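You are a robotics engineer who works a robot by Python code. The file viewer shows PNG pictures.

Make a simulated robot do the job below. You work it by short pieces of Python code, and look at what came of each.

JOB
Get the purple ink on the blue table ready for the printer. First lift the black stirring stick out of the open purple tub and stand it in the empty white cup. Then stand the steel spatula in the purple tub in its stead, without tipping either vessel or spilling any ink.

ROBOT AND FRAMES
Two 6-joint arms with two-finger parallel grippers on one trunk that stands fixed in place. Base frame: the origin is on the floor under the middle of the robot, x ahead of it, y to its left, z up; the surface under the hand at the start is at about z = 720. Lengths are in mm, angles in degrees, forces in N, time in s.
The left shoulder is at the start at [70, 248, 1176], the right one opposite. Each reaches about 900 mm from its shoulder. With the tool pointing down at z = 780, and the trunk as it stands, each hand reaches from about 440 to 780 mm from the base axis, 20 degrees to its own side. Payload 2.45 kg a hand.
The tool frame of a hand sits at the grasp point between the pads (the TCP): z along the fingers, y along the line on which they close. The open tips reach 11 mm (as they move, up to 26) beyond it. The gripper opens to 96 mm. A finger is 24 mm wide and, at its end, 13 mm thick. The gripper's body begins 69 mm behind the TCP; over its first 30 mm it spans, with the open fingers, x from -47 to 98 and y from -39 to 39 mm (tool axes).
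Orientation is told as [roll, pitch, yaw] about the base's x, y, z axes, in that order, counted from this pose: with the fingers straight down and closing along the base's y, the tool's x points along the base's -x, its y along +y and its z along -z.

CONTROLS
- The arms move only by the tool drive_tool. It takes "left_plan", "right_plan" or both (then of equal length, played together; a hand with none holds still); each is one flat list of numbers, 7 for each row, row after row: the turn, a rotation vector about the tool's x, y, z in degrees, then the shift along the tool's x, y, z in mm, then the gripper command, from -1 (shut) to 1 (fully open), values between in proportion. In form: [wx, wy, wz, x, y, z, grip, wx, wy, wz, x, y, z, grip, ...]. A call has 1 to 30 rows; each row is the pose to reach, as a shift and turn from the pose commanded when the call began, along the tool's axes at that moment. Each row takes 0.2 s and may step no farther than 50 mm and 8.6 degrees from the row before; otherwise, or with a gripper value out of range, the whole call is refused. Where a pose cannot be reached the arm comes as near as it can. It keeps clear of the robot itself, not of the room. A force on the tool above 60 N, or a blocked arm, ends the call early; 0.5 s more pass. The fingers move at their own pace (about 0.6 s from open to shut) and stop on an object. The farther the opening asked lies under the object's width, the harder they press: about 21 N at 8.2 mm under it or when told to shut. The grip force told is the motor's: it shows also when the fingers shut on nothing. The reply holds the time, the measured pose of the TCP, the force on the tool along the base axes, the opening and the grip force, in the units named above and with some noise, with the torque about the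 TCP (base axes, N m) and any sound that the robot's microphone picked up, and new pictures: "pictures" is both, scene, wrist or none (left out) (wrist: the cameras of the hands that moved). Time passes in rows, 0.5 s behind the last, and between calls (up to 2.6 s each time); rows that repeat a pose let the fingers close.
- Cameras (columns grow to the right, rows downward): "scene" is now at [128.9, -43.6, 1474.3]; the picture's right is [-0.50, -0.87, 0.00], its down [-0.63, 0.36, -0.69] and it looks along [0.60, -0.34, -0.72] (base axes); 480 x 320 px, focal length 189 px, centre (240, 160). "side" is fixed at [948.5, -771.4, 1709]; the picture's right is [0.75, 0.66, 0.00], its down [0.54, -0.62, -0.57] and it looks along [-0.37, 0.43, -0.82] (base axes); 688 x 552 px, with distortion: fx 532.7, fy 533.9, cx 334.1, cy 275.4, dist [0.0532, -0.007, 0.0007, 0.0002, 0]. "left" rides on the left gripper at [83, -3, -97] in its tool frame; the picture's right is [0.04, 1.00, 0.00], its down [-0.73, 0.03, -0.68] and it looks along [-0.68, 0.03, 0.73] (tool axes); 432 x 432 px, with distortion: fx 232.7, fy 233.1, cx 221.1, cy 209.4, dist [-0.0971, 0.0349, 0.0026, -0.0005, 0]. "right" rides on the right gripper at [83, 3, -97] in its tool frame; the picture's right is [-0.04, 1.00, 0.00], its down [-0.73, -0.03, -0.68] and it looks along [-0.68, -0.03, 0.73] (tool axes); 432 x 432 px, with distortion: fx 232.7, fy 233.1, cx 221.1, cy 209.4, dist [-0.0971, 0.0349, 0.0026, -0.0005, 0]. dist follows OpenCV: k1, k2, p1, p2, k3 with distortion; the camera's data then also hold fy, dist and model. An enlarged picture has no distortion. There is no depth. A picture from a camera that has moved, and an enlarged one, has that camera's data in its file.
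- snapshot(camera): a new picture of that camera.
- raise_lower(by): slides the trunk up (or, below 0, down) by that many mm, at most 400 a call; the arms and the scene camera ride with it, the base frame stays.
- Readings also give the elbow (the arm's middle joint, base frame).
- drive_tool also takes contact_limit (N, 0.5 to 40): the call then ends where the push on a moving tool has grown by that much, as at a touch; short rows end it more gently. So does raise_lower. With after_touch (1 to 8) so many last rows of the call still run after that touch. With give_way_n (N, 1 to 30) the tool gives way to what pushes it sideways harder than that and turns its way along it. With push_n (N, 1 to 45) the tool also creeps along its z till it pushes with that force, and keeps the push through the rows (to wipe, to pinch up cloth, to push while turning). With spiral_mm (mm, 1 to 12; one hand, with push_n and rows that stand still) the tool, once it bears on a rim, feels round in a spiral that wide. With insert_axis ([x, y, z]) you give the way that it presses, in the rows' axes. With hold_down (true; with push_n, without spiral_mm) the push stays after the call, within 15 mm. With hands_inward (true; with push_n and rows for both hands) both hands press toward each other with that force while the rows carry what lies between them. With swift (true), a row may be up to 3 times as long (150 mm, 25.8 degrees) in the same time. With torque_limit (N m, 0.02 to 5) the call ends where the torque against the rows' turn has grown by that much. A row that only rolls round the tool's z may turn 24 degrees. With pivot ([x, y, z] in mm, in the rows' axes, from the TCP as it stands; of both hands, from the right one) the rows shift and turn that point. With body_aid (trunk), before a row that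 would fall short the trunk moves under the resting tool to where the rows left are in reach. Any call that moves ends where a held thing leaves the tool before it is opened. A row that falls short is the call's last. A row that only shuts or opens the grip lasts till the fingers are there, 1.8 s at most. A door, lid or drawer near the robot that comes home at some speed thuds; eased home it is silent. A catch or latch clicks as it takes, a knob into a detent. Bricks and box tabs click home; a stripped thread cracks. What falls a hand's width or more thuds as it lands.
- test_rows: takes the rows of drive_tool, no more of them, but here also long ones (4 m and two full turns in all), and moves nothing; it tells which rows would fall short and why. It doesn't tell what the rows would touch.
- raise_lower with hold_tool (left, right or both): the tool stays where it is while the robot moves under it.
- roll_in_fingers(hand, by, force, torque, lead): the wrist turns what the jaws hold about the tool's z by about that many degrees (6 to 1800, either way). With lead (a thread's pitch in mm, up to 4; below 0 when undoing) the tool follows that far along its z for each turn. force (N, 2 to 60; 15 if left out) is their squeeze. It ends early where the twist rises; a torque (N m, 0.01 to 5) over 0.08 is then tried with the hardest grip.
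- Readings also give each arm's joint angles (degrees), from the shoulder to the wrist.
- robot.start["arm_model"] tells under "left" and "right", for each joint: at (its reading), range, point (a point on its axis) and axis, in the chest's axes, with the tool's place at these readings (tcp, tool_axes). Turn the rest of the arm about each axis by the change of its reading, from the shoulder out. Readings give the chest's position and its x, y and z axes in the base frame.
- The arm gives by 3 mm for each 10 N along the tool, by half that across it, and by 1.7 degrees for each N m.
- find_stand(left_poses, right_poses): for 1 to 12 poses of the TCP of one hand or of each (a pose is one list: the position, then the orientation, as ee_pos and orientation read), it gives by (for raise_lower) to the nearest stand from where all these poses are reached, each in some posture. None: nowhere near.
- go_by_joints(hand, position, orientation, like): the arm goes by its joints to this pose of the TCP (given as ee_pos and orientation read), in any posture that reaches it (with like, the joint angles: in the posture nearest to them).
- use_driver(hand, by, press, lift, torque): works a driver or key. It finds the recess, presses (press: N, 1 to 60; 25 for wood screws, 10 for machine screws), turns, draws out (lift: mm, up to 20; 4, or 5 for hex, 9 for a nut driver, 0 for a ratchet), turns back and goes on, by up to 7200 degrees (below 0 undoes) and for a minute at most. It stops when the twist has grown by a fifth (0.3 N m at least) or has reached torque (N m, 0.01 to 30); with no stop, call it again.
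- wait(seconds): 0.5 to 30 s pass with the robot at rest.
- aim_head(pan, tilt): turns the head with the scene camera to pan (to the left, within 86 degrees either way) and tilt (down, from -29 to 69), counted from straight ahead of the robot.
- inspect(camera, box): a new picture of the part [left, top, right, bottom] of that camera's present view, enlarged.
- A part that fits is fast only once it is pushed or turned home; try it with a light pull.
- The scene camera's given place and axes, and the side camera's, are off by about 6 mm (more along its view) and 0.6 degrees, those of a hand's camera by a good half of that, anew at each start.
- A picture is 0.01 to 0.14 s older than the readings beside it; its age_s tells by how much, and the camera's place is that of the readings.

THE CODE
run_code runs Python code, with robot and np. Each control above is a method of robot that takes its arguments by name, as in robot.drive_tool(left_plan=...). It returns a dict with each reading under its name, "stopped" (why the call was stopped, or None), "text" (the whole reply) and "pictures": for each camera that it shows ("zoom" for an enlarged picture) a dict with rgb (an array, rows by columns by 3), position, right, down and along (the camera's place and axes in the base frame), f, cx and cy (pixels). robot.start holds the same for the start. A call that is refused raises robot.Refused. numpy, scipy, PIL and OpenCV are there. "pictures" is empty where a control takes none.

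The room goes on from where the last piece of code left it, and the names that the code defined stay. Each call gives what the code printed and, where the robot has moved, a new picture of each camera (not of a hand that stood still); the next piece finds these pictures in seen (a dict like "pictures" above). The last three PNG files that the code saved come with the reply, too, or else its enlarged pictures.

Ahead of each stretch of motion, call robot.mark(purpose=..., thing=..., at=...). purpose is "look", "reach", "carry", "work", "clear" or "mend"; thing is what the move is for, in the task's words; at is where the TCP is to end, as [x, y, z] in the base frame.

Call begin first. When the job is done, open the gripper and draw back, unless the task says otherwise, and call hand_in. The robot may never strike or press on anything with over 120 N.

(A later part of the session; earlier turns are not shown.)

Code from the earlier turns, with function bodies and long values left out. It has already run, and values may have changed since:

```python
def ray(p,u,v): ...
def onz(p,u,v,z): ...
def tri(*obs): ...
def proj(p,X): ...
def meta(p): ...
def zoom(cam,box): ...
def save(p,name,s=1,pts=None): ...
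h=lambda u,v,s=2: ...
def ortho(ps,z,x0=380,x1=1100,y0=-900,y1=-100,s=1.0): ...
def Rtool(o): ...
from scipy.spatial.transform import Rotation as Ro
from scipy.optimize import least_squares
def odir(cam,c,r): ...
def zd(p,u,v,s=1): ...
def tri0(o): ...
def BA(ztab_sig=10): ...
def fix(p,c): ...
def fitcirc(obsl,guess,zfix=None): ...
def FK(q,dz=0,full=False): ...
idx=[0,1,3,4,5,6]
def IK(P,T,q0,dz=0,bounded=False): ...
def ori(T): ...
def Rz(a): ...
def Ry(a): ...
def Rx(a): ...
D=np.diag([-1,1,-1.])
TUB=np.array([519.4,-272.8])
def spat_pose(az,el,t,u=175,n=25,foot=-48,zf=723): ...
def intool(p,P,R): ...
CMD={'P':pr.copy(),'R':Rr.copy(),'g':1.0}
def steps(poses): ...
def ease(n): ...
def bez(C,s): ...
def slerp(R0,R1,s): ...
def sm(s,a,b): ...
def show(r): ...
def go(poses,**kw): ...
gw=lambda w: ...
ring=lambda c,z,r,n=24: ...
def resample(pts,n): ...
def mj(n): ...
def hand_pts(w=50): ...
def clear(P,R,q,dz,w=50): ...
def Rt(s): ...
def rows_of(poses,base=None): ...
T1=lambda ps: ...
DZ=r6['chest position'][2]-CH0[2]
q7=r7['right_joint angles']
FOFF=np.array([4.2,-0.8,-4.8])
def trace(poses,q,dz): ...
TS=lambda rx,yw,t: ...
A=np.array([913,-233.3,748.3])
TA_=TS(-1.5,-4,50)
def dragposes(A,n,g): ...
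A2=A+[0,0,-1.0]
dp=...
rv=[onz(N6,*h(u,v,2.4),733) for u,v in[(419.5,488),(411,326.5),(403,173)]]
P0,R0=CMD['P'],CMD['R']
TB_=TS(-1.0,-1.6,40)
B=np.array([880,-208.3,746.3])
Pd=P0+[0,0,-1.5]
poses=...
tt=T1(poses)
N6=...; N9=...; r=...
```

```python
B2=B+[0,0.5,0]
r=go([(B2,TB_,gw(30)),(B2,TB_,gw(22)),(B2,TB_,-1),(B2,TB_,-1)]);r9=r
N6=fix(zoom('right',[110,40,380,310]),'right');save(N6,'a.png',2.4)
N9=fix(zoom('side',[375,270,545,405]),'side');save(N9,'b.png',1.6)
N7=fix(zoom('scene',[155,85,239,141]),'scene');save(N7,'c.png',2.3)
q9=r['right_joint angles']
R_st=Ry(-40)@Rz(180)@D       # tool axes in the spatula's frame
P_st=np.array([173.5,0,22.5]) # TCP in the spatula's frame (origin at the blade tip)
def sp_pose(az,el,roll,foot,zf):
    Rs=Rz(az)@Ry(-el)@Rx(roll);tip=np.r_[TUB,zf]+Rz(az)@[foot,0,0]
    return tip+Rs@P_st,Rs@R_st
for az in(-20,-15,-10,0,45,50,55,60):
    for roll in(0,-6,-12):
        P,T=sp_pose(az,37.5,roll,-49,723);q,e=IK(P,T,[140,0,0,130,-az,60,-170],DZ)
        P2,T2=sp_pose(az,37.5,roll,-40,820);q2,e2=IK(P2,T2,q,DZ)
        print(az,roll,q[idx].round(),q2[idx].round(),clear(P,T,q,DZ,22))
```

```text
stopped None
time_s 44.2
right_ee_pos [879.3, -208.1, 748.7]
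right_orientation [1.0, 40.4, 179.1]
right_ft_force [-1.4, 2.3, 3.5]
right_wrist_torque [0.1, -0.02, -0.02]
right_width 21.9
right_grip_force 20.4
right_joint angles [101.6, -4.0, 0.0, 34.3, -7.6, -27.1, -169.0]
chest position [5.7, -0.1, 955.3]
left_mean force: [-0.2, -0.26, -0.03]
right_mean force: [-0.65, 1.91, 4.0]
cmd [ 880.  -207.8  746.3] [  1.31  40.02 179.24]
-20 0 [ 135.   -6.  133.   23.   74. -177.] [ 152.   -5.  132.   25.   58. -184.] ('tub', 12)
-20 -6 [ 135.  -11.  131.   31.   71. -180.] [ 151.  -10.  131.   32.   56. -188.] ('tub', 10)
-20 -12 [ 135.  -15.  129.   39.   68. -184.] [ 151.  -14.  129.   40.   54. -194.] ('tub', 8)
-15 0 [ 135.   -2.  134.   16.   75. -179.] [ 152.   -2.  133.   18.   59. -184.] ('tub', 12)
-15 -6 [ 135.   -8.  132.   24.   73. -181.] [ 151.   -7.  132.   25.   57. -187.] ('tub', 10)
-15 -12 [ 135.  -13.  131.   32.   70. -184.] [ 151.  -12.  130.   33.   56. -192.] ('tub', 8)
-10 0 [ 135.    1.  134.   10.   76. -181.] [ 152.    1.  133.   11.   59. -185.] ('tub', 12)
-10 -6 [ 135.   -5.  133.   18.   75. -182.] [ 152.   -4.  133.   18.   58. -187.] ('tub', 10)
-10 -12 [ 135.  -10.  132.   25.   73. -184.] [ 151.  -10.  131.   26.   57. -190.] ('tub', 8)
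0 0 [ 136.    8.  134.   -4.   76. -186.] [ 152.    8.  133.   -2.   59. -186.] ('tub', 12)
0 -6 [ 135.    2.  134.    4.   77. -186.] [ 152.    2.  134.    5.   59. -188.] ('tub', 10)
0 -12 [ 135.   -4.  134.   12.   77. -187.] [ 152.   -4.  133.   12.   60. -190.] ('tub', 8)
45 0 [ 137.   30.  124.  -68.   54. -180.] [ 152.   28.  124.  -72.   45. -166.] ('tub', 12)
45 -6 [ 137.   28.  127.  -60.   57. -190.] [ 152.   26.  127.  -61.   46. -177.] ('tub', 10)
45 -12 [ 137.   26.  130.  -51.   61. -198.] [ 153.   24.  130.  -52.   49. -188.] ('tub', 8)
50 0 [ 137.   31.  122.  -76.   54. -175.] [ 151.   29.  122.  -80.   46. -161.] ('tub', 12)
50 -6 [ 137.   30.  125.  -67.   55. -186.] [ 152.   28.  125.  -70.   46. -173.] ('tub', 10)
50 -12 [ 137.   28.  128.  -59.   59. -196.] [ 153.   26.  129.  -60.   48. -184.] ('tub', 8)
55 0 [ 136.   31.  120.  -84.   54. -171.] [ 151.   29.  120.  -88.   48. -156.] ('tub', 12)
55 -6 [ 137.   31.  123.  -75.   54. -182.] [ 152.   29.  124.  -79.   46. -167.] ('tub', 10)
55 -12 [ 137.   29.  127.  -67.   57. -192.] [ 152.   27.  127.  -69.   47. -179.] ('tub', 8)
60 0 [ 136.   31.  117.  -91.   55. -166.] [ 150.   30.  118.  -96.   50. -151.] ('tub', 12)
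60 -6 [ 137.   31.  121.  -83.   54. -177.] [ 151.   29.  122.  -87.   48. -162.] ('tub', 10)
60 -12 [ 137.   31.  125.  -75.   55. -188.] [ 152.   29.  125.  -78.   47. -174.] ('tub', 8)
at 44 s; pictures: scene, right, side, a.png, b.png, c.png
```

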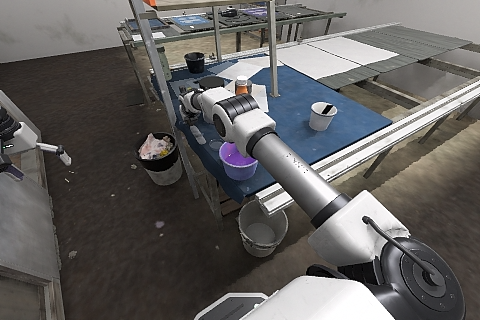

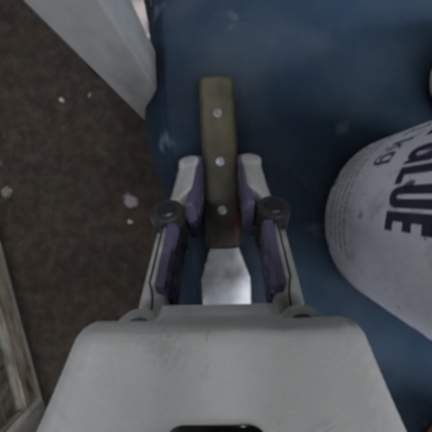

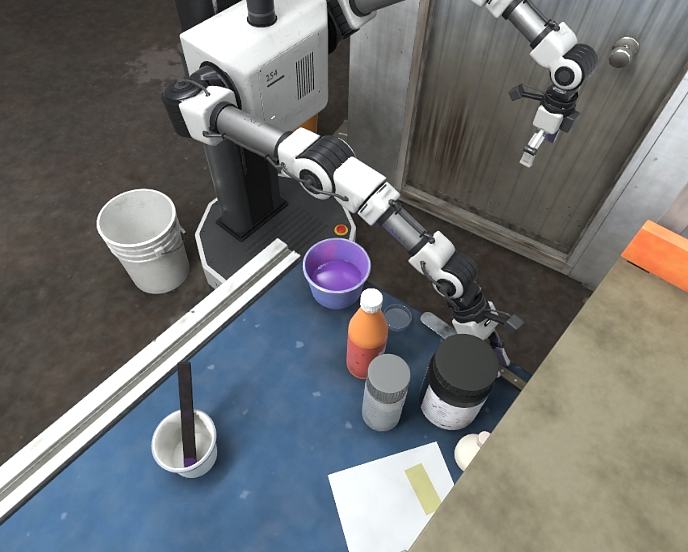

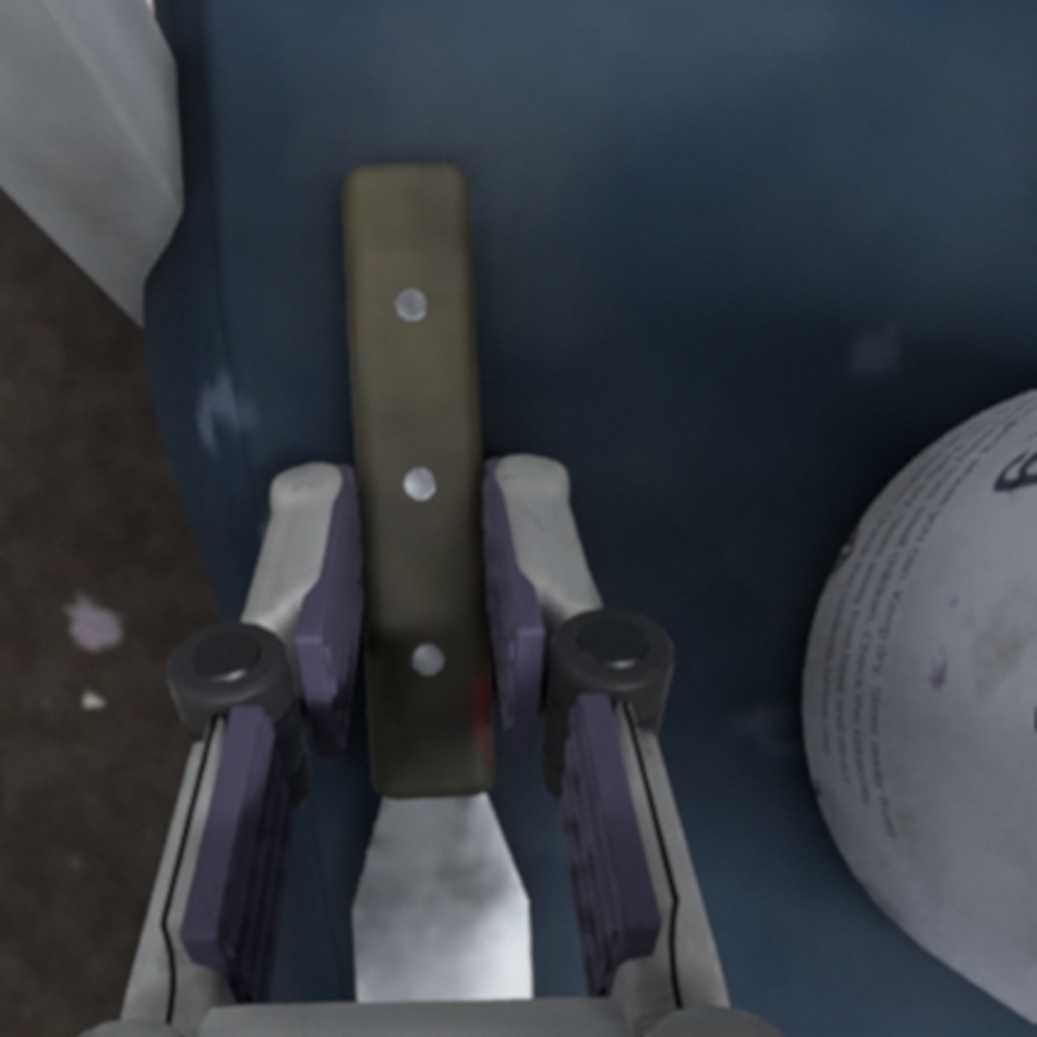

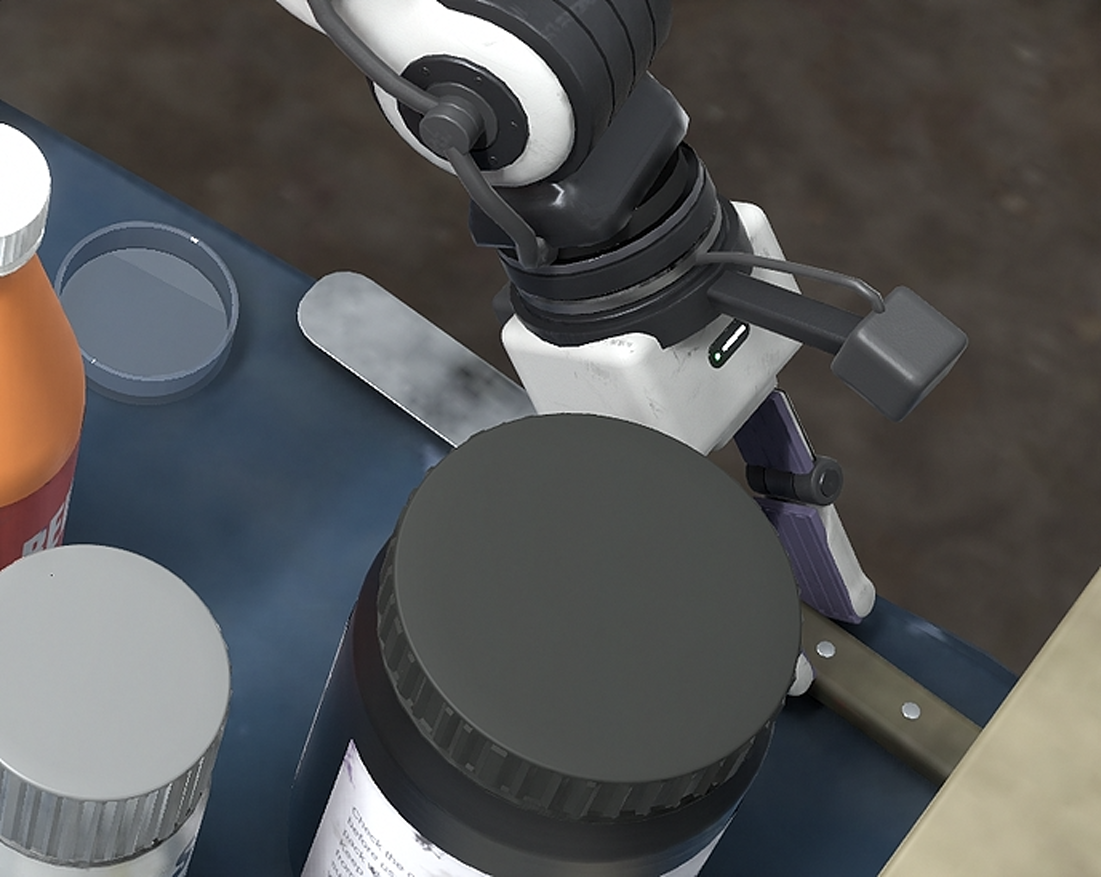

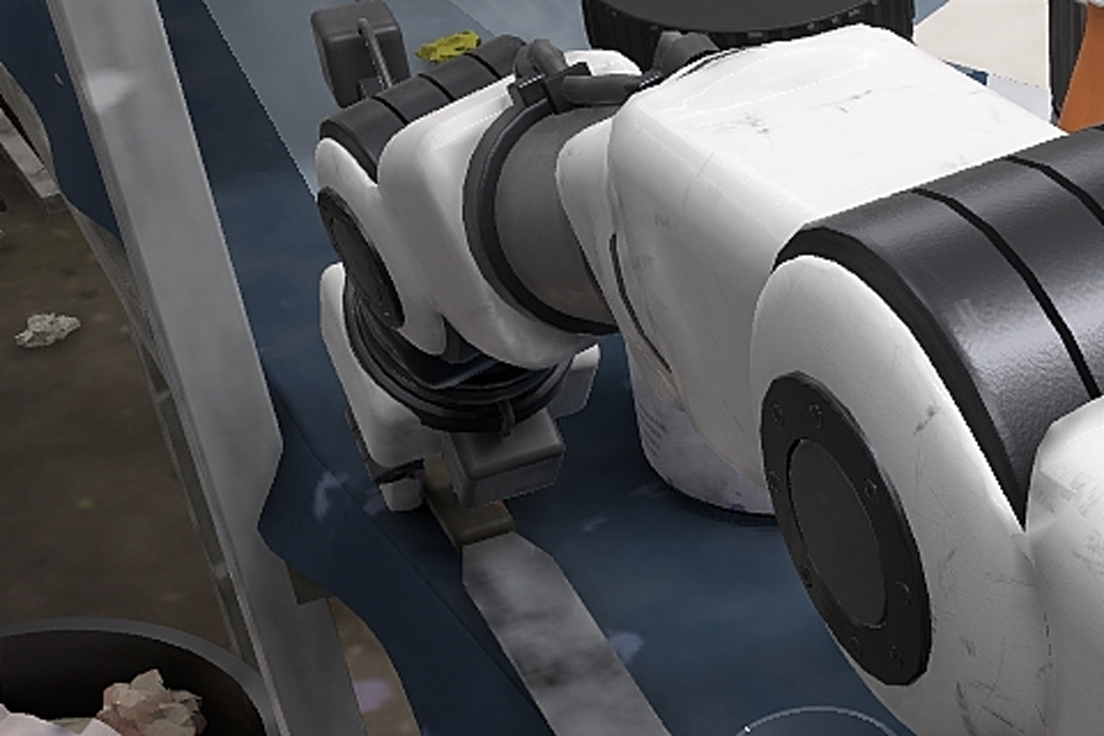

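```python
from scipy.interpolate import CubicSpline,PchipInterpolator
Pm=np.array([880.3,-208.2,748.4]);Rm=Rtool([1.15,40.25,179.2])
tipW=onz(N9,*h(310,290,1.6),724.5);print('tip',tipW,[onz(N6,*h(u,v,2.4),731.5) for u,v in[(428,659),(420,483),(411,304)]])
tipT=Rm.T@(np.array([709.5,-204.0,726])-Pm);print(tipT,-R_st.T@P_st)
P_st=np.array([171,0,22.4]);tipT=-R_st.T@P_st
def FKc(q):
    P,T=FK(q,DZ);return P+FOFF,Ry(0.3)@T
def IK7(P,T,q0,j7,wo=0.3):
    ii=[0,1,3,4,5]
    def full(v):q=np.zeros(7);q[ii]=v;q[6]=j7;return q
    def res(v):
        p,t=FKc(full(v));return np.r_[p-P,wo*Ro.from_matrix(t@T.T).as_rotvec(degrees=True)]
    return full(least_squares(res,np.array(q0,float)[ii]).x)
IKc=lambda P,T,q:IK(P-FOFF,Ry(-0.3)@T,q,DZ)[0]
AZ=54;RL=2.5;EL=38
k0=IKc(CMD['P'],CMD['R'],q9)
k1=IK7(np.array([862,-206,795.]),Ry(-1)@TB_,k0,-167.5)
k2=IK7(np.array([785,-203,878.]),Ry(-11)@R_st,k1,-167)
k3=IK7(np.array([670,-205,940.]),Rz(20)@Ry(-26)@R_st,k2,-166)
k4=IKc(*sp_pose(50,37,RL,-22,828),[150,29,0,120,-85,48,-160])
k5=IKc(*sp_pose(AZ,EL,RL,-40,765),k4)
Kq=np.array([k0,k1,k2,k3,k4,k5]);print(Kq.round())
cs=PchipInterpolator([0,.10,.30,.55,.86,1],Kq)
car=[FKc(cs(s))+(-1,) for s in ease(24)]
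for (P,R,g),s in zip(car,ease(24)):
    tp_=P+R@tipT;e=Ro.from_matrix(R@R_st.T).as_euler('ZYX',degrees=True)
    print(P.round(),'tip',tp_.round(),round(np.linalg.norm(tp_[:2]-TUB)),e.round(),cs(s)[idx].round(),clear(P,R,cs(s),DZ,22))
print(steps(car));print(T1(car+[sp_pose(AZ,EL,RL,-49,722)+(-1,)]))
```

```text
tip [ 705.75 -206.06  724.5 ] [array([ 874.46, -207.5 ,  731.5 ]), array([ 904.51, -207.98,  731.5 ]), array([ 934.53, -208.32,  731.5 ])]
[-144.87    0.06  -93.31] [-147.37    0.    -94.29]
[[ 102.   -4.    0.   34.   -8.  -27. -168.]
 [ 112.   -5.    0.   48.   -8.  -23. -168.]
 [ 134.   -6.    0.   84.   -8.    1. -167.]
 [ 150.    4.    0.  116.  -32.   35. -166.]
 [ 151.   25.    0.  120.  -82.   48. -155.]
 [ 143.   31.    0.  120.  -87.   51. -162.]]
[ 879. -208.  748.] tip [ 708. -203.  726.] 201 [-2. -0. -1.] [ 102.   -4.   35.   -8.  -27. -168.] ('jar', 30)
[ 878. -208.  755.] tip [ 707. -203.  732.] 200 [-2. -0. -1.] [ 103.   -4.   36.   -8.  -27. -168.] ('jar', 31)
[ 875. -207.  766.] tip [ 704. -203.  743.] 197 [-2. -0. -1.] [ 105.   -4.   39.   -8.  -26. -168.] ('jar', 32)
[ 869. -207.  780.] tip [ 699. -202.  756.] 193 [-2. -0. -1.] [ 108.   -4.   43.   -8.  -25. -168.] ('jar', 33)
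[ 861. -206.  796.] tip [ 691. -202.  771.] 185 [-1. -1. -1.] [ 112.   -5.   49.   -8.  -22. -167.] ('jar', 36)
[ 848. -205.  816.] tip [ 678. -202.  787.] 174 [-1. -2. -1.] [ 117.   -5.   56.   -8.  -19. -167.] ('jar', 40)
[ 830. -203.  839.] tip [ 662. -202.  803.] 159 [-0. -5. -0.] [ 123.   -5.   65.   -8.  -13. -167.] ('jar', 47)
[ 807. -202.  861.] tip [ 640. -203.  816.] 140 [ 0. -8.  0.] [ 129.   -5.   76.   -8.   -5. -167.] ('jar', 52)
[ 781. -203.  880.] tip [ 618. -205.  825.] 120 [  1. -11.   1.] [ 134.   -5.   85.   -8.    3. -167.] ('jar', 60)
[ 752. -210.  899.] tip [ 593. -218.  832.] 92 [  3. -15.   0.] [ 140.   -4.   95.  -11.   12. -167.] ('jar', 70)
[ 717. -215.  918.] tip [ 565. -236.  838.] 59 [  8. -20.  -1.] [ 145.   -2.  105.  -17.   22. -167.] ('orange', 85)
[ 685. -210.  933.] tip [ 543. -249.  842.] 34 [ 15. -24.  -1.] [ 149.    1.  113.  -26.   30. -166.] ('orange', 95)
[ 668. -204.  941.] tip [ 536. -256.  842.] 24 [ 22. -28.  -2.] [ 150.    5.  116.  -34.   36. -166.] ('orange', 103)
[ 654. -198.  946.] tip [ 533. -264.  841.] 16 [ 29. -30.  -1.] [ 150.    9.  117.  -45.   40. -164.] ('orange', 105)
[ 635. -193.  947.] tip [ 526. -272.  838.] 7 [ 36. -32.  -0.] [ 151.   13.  118.  -57.   42. -161.] ('orange', 109)
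[ 614. -191.  947.] tip [ 518. -279.  835.] 7 [ 42. -33.   1.] [ 151.   18.  119.  -68.   45. -158.] ('orange', 113)
[ 597. -192.  947.] tip [ 510. -285.  831.] 16 [ 47. -35.   2.] [ 151.   22.  119.  -77.   46. -155.] ('tub', 116)
[ 586. -195.  948.] tip [ 506. -289.  828.] 22 [ 50. -37.   2.] [ 151.   25.  120.  -81.   48. -155.] ('tub', 114)
[ 580. -199.  944.] tip [ 504. -292.  821.] 25 [ 51. -38.   3.] [ 150.   27.  120.  -84.   49. -155.] ('tub', 108)
[ 575. -202.  928.] tip [ 501. -296.  804.] 30 [ 52. -38.   3.] [ 148.   28.  120.  -85.   50. -157.] ('tub', 91)
[ 572. -204.  911.] tip [ 499. -300.  788.] 34 [ 53. -38.   3.] [ 146.   30.  120.  -86.   51. -159.] ('tub', 75)
[ 569. -206.  898.] tip [ 497. -303.  775.] 37 [ 54. -38.   3.] [ 144.   30.  120.  -87.   51. -161.] ('tub', 62)
[ 568. -207.  890.] tip [ 496. -305.  767.] 39 [ 54. -38.   3.] [ 143.   31.  120.  -87.   51. -162.] ('tub', 54)
[ 568. -208.  888.] tip [ 496. -305.  765.] 40 [ 54. -38.   3.] [ 143.   31.  120.  -87.   51. -162.] ('tub', 52)
[39.7  8.1]
every row is in reach
at 44 s; pictures: scene, side
```

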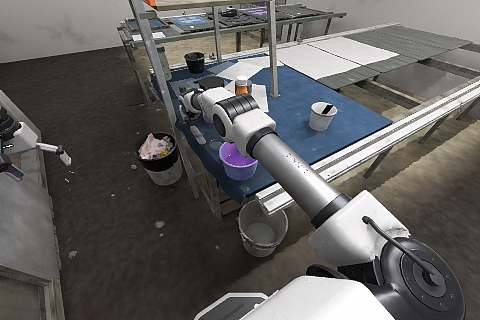

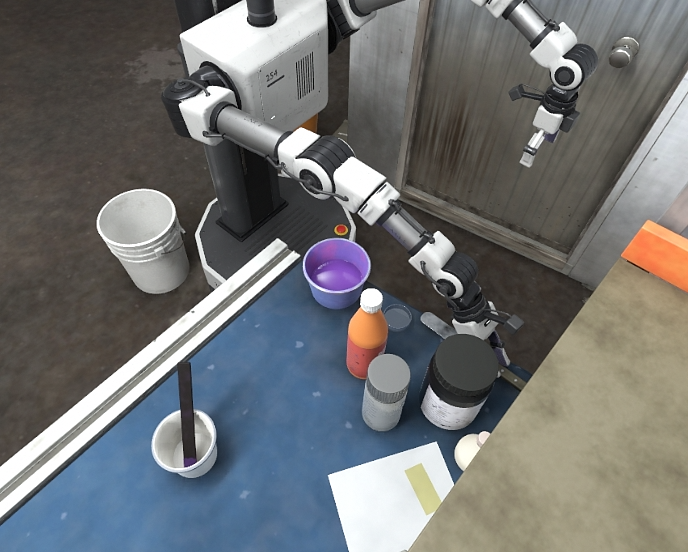

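```python
Pfin,Tfin=sp_pose(AZ,EL,RL,-49,723)
robot.mark(purpose='carry',thing='steel spatula',at=[float(v) for v in Pfin])
S1=0.24
r=go([FKc(cs(S1*s))+(-1,) for s in ease(8)])
def sp_pts(r):
    Pm=np.array(r['right_ee_pos']);Rm=Rtool(r['right_orientation'])
    L=[[0,0,0],[12,16,0],[12,-16,0],[120,16,0],[120,-16,0],[165,0,5.5],[195,0,5.5],[225,0,5.5],[248,0,5.5]]
    return [Pm+Rm@(R_st.T@(np.array(l)-P_st)) for l in L]
N6=fix(zoom('right',[110,40,380,310]),'right');save(N6,'a.png',2.4,sp_pts(r))
N9=fix(zoom('side',[340,190,545,354]),'side');save(N9,'b.png',1.6,sp_pts(r))
N7=fix(zoom('scene',[155,70,275,150]),'scene');save(N7,'c.png',2.3,sp_pts(r))
```

```text
stopped None
time_s 46.5
right_ee_pos [810.2, -203.1, 857.1]
right_orientation [0.2, 47.0, -179.9]
right_ft_force [1.3, -0.8, -0.7]
right_wrist_torque [0.03, 0.01, 0.05]
right_width 21.9
right_grip_force 20.9
right_joint angles [127.8, -5.3, 0.0, 74.0, -7.9, -6.5, -167.1]
chest position [6.0, -0.5, 955.4]
cmd [ 811.39 -202.39  857.4 ] [   0.05   47.11 -179.91]
at 47 s; pictures: scene, right, side, a.png, b.png, c.png
```

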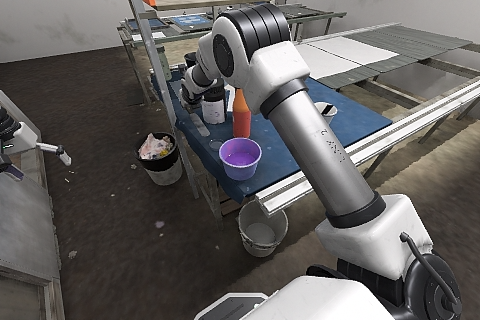

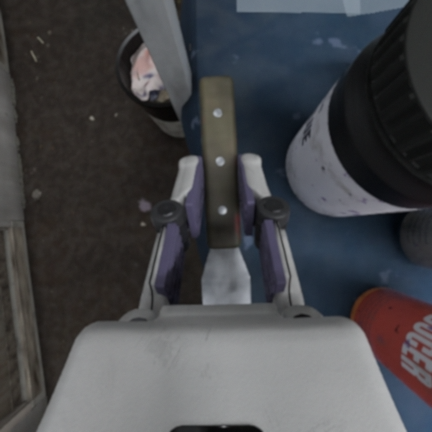

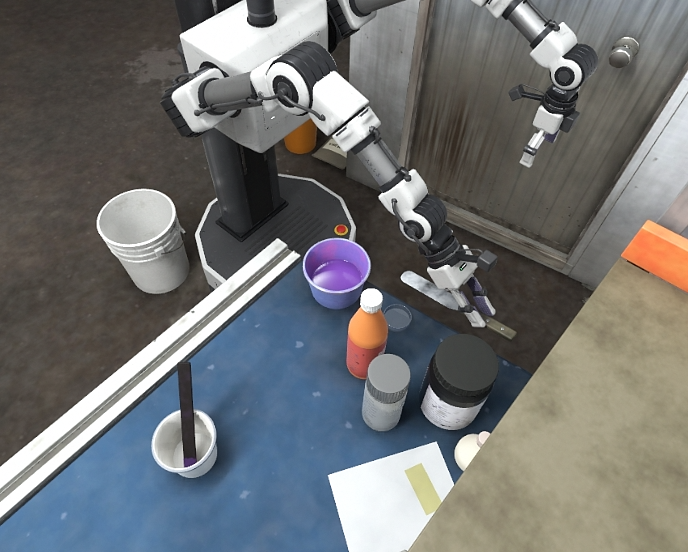

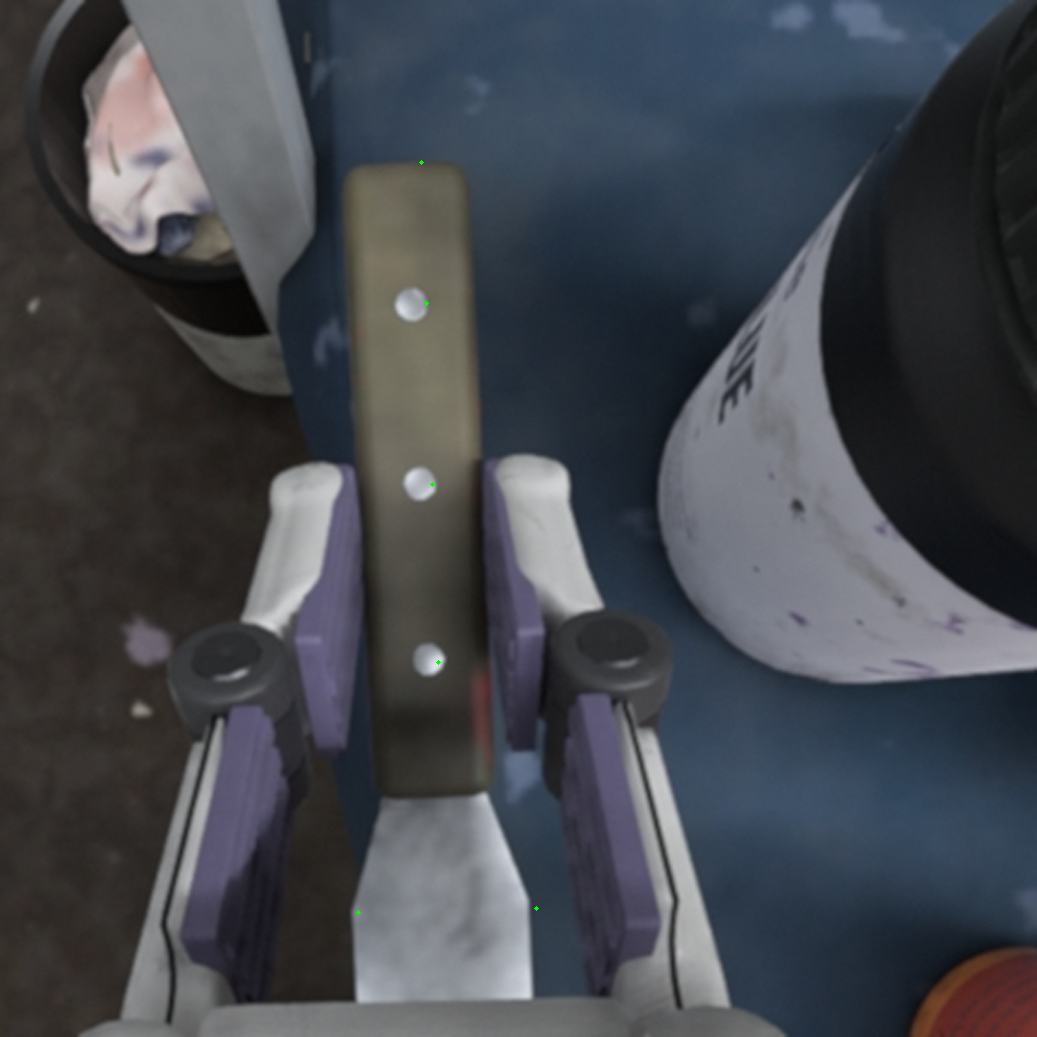

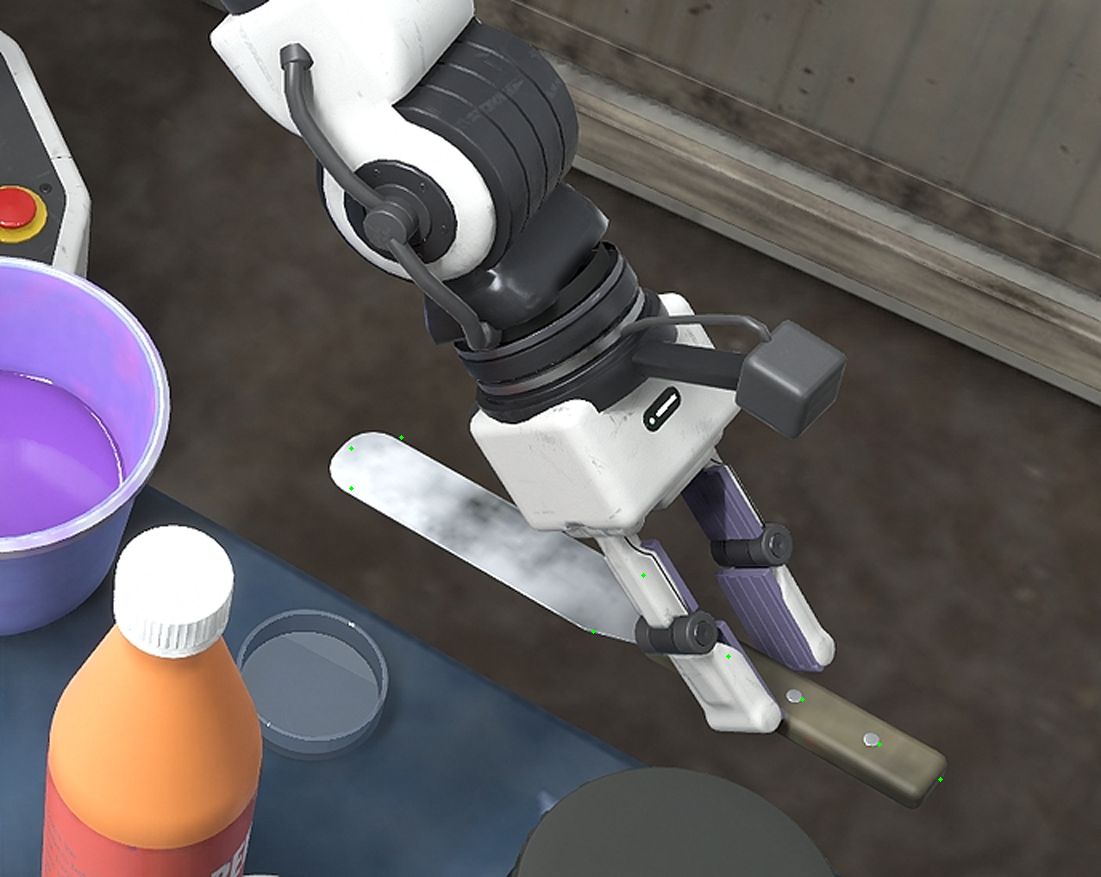

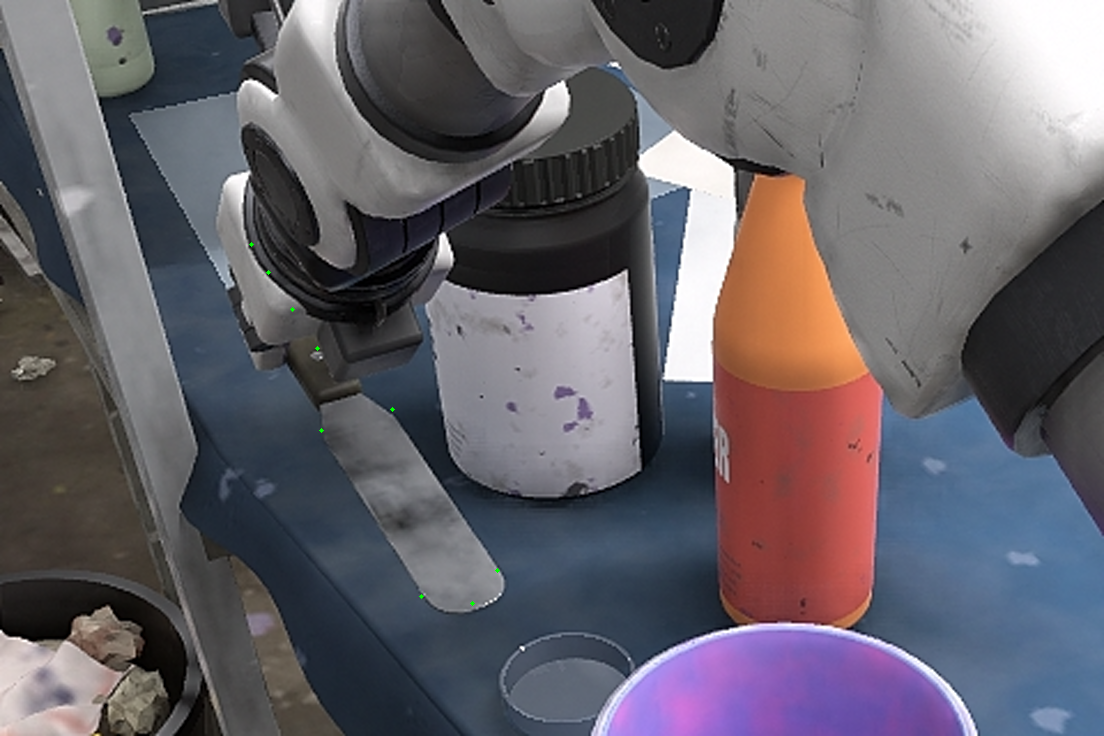

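```python
Pm=np.array(r['right_ee_pos']);Rm=Rtool(r['right_orientation'])
X,e=tri((N9,*h(340,446,1.6)),(N7,*h(477,609,2.3)));print(R_st@Rm.T@(X-Pm),e)
P_st=np.array([174,0,22.4]);tipT=-R_st.T@P_st
car=[FKc(cs(S1+(1-S1)*s))+(-1,) for s in ease(21)]
print(steps(car));tt=T1(car);print(tt)
if tt.startswith('every'):
    r=go(car)
def sp_pts(r):
    Pm=np.array(r['right_ee_pos']);Rm=Rtool(r['right_orientation'])
    L=[[0,0,0],[12,16,0],[12,-16,0],[122,16,0],[122,-16,0],[167,0,5.5],[197,0,5.5],[227,0,5.5],[250,0,5.5]]
    return [Pm+Rm@(R_st.T@(np.array(l)-P_st)) for l in L]
pts=sp_pts(r)+ring(TUB,805.5,71.5)
N6=fix(zoom('right',[110,40,380,310]),'right');save(N6,'a.png',2.4,pts)
N9=fix(zoom('side',[270,185,430,313]),'side');save(N9,'b.png',1.6,pts)
N7=fix(zoom('scene',[180,110,300,190]),'scene');save(N7,'c.png',2.3,pts)
```

```text
[-174.82   -0.82  -22.89] [0.4, 0.4]
[29.3  7.4]
every row is in reach
stopped None
time_s 51.0
right_ee_pos [567.1, -209.2, 885.9]
right_orientation [-9.7, 77.7, -134.0]
right_ft_force [-0.4, 0.3, 0.1]
right_wrist_torque [0.01, 0.04, 0.02]
right_width 21.9
right_grip_force 20.6
right_joint angles [142.6, 30.9, 0.0, 119.8, -86.7, 51.5, -162.4]
chest position [2.8, -0.2, 954.9]
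cmd [ 567.78 -207.87  887.91] [  -9.41   77.87 -133.67]
at 51 s; pictures: scene, right, side, a.png, b.png, c.png
```

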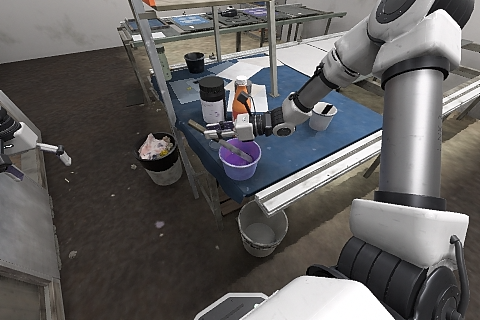

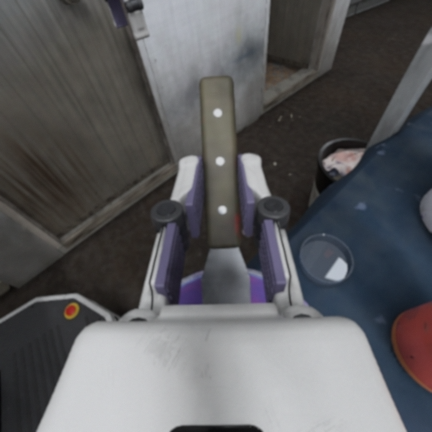

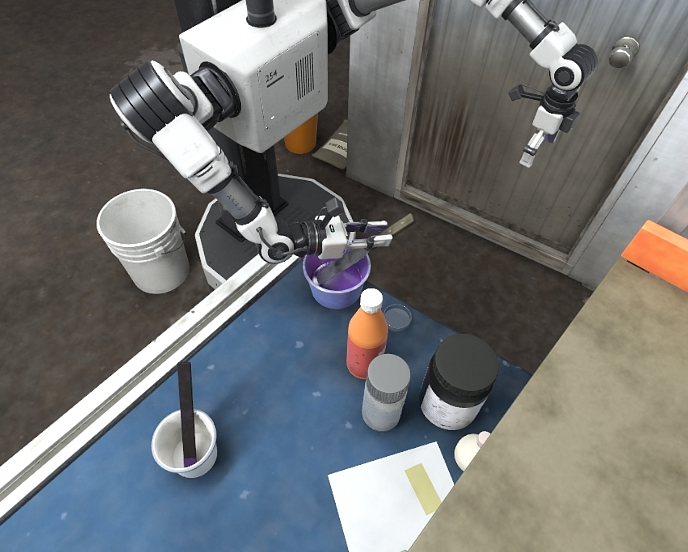

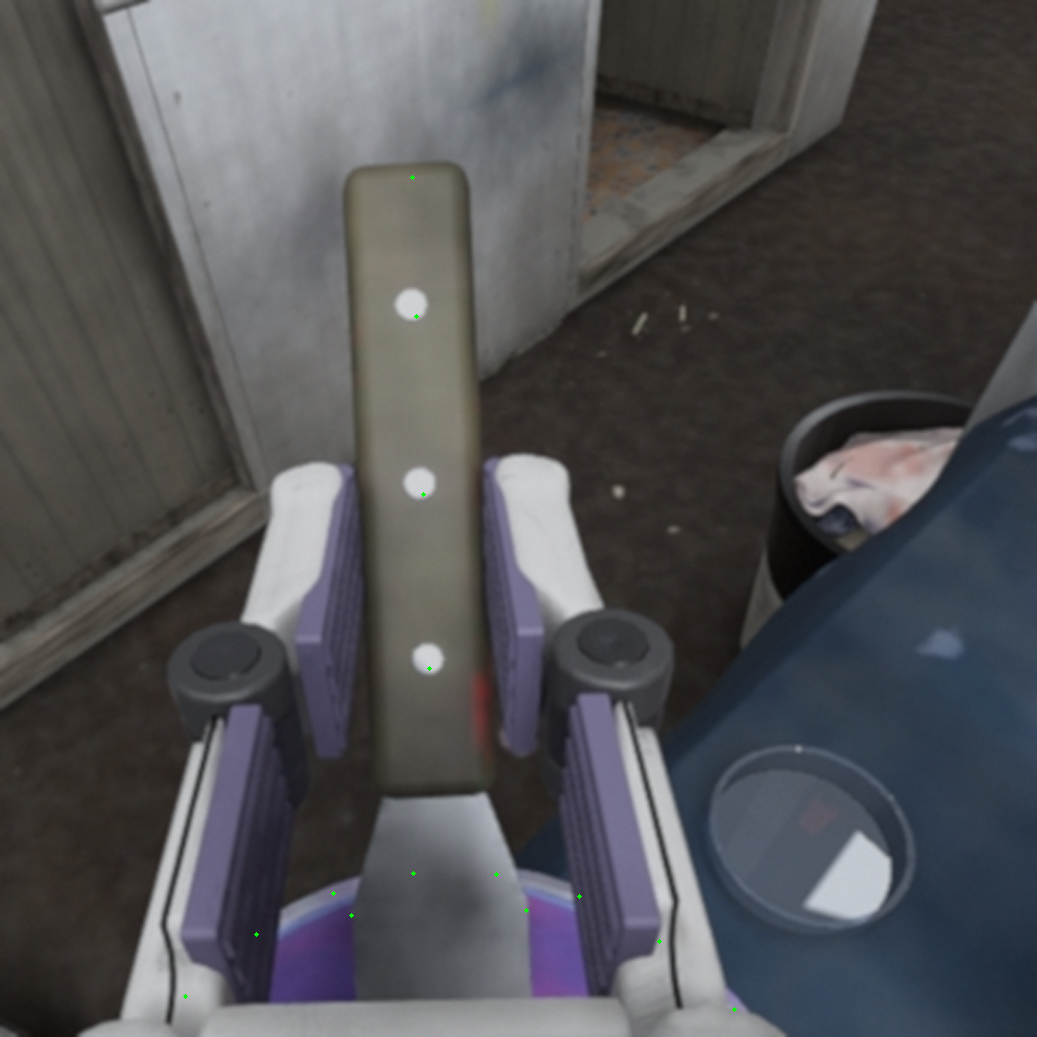

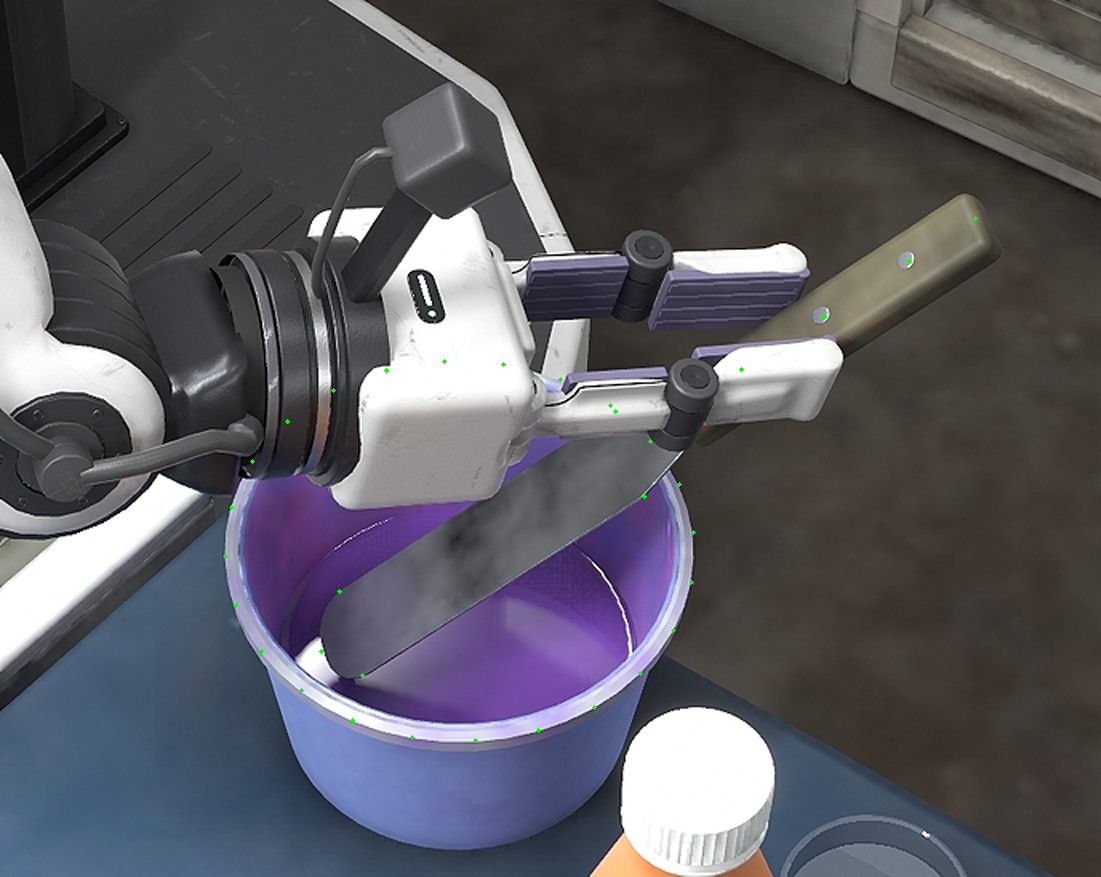

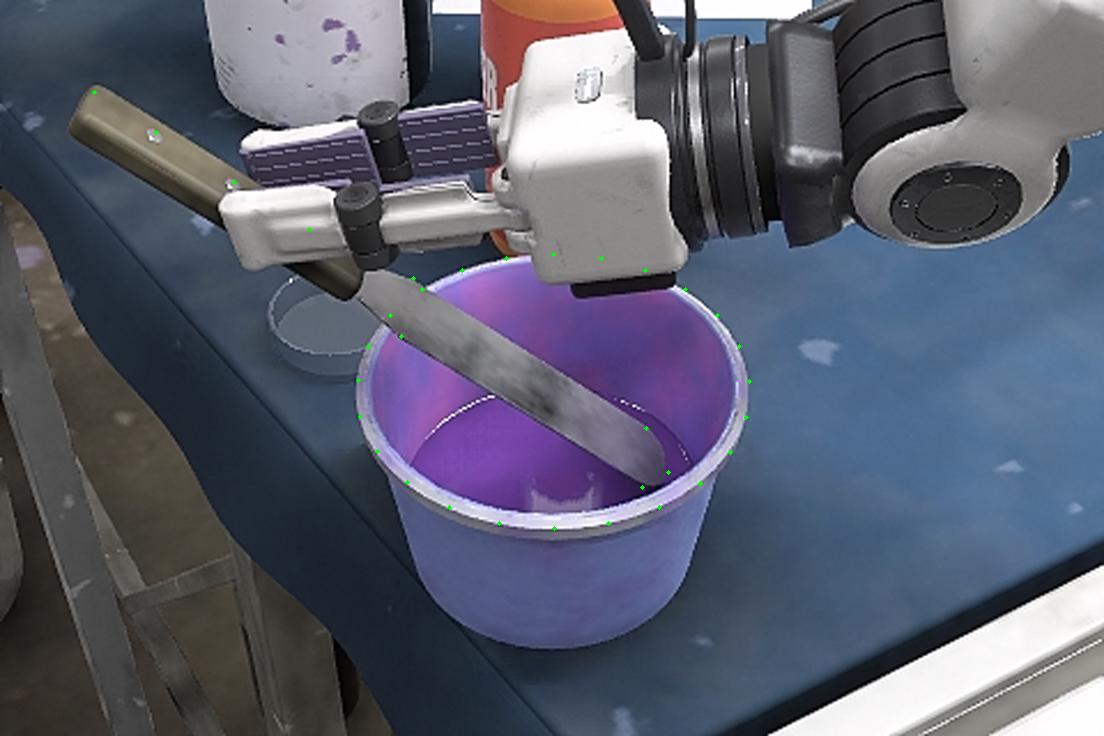

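```python
r10=r
CMD['P']=np.array([567.2,-209.1,886.2]);CMD['R']=slerp(CMD['R'],Rtool(r['right_orientation']),0.7)
tp_=CMD['P']+CMD['R']@tipT;print(Rz(-AZ)@(tp_-np.r_[TUB,0]))
poses=[sp_pose(AZ,38.2,RL,f,z)+(-1,) for f,z in[(-44.5,757),(-45.3,752),(-46,747),(-46.8,742),(-47.5,737),(-48.2,732.5),(-48.8,728.5),(-49.2,725.5),(-49.4,723.6),(-49.5,722.2),(-49.5,721),(-49.5,719.8)]]
trace(poses[-3:],r['right_joint angles'],DZ);tt=T1(poses);print(tt)
if tt.startswith('every'):
    robot.mark(purpose='carry',thing='steel spatula',at=[float(v) for v in poses[-3][0]])
    r=go(poses,contact_limit=2.0)
pts=sp_pts(r);print('tip',Rz(-AZ)@(pts[0]-np.r_[TUB,0]));pts=pts+ring(TUB,805.5,71.5)
N6=fix(zoom('right',[110,40,380,310]),'right');save(N6,'a.png',2.4,pts)
N9=fix(zoom('side',[270,185,430,313]),'side');save(N9,'b.png',1.6,pts)
N7=fix(zoom('scene',[185,120,275,180]),'scene');save(N7,'c.png',2.3,pts)
```

```text
[-43.95  -0.04 761.68]
[ 563.3 -214.   847.4] [ 137.   32.  120.  -86.   54. -168.] 0.0 ('tub', 11)
[ 563.3 -214.   846.2] [ 137.   32.  120.  -86.   54. -168.] 0.0 ('tub', 10)
[ 563.3 -214.   845. ] [ 137.   32.  120.  -86.   54. -168.] 0.0 ('tub', 9)
every row is in reach
stopped stopped in row 10 (right hand): the force on the tool changed by as much as was asked; the commanded pose now lies on the row's line, as far along as the tool got
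time_s 53.6
right_ee_pos [563.2, -213.6, 850.5]
right_orientation [-8.1, 78.3, -132.5]
right_ft_force [0.6, 0.6, -0.6]
right_wrist_torque [0.0, -0.02, 0.07]
right_width 21.9
right_grip_force 20.9
right_joint angles [137.1, 32.3, 0.0, 119.6, -85.8, 54.1, -168.4]
chest position [2.8, -0.2, 954.8]
cmd [ 563.2 -213.6  850.5] [  -8.1   78.3 -132.5]
tip [-48.83  -0.11 724.89]
at 54 s; pictures: scene, right, side, a.png, b.png, c.png
```

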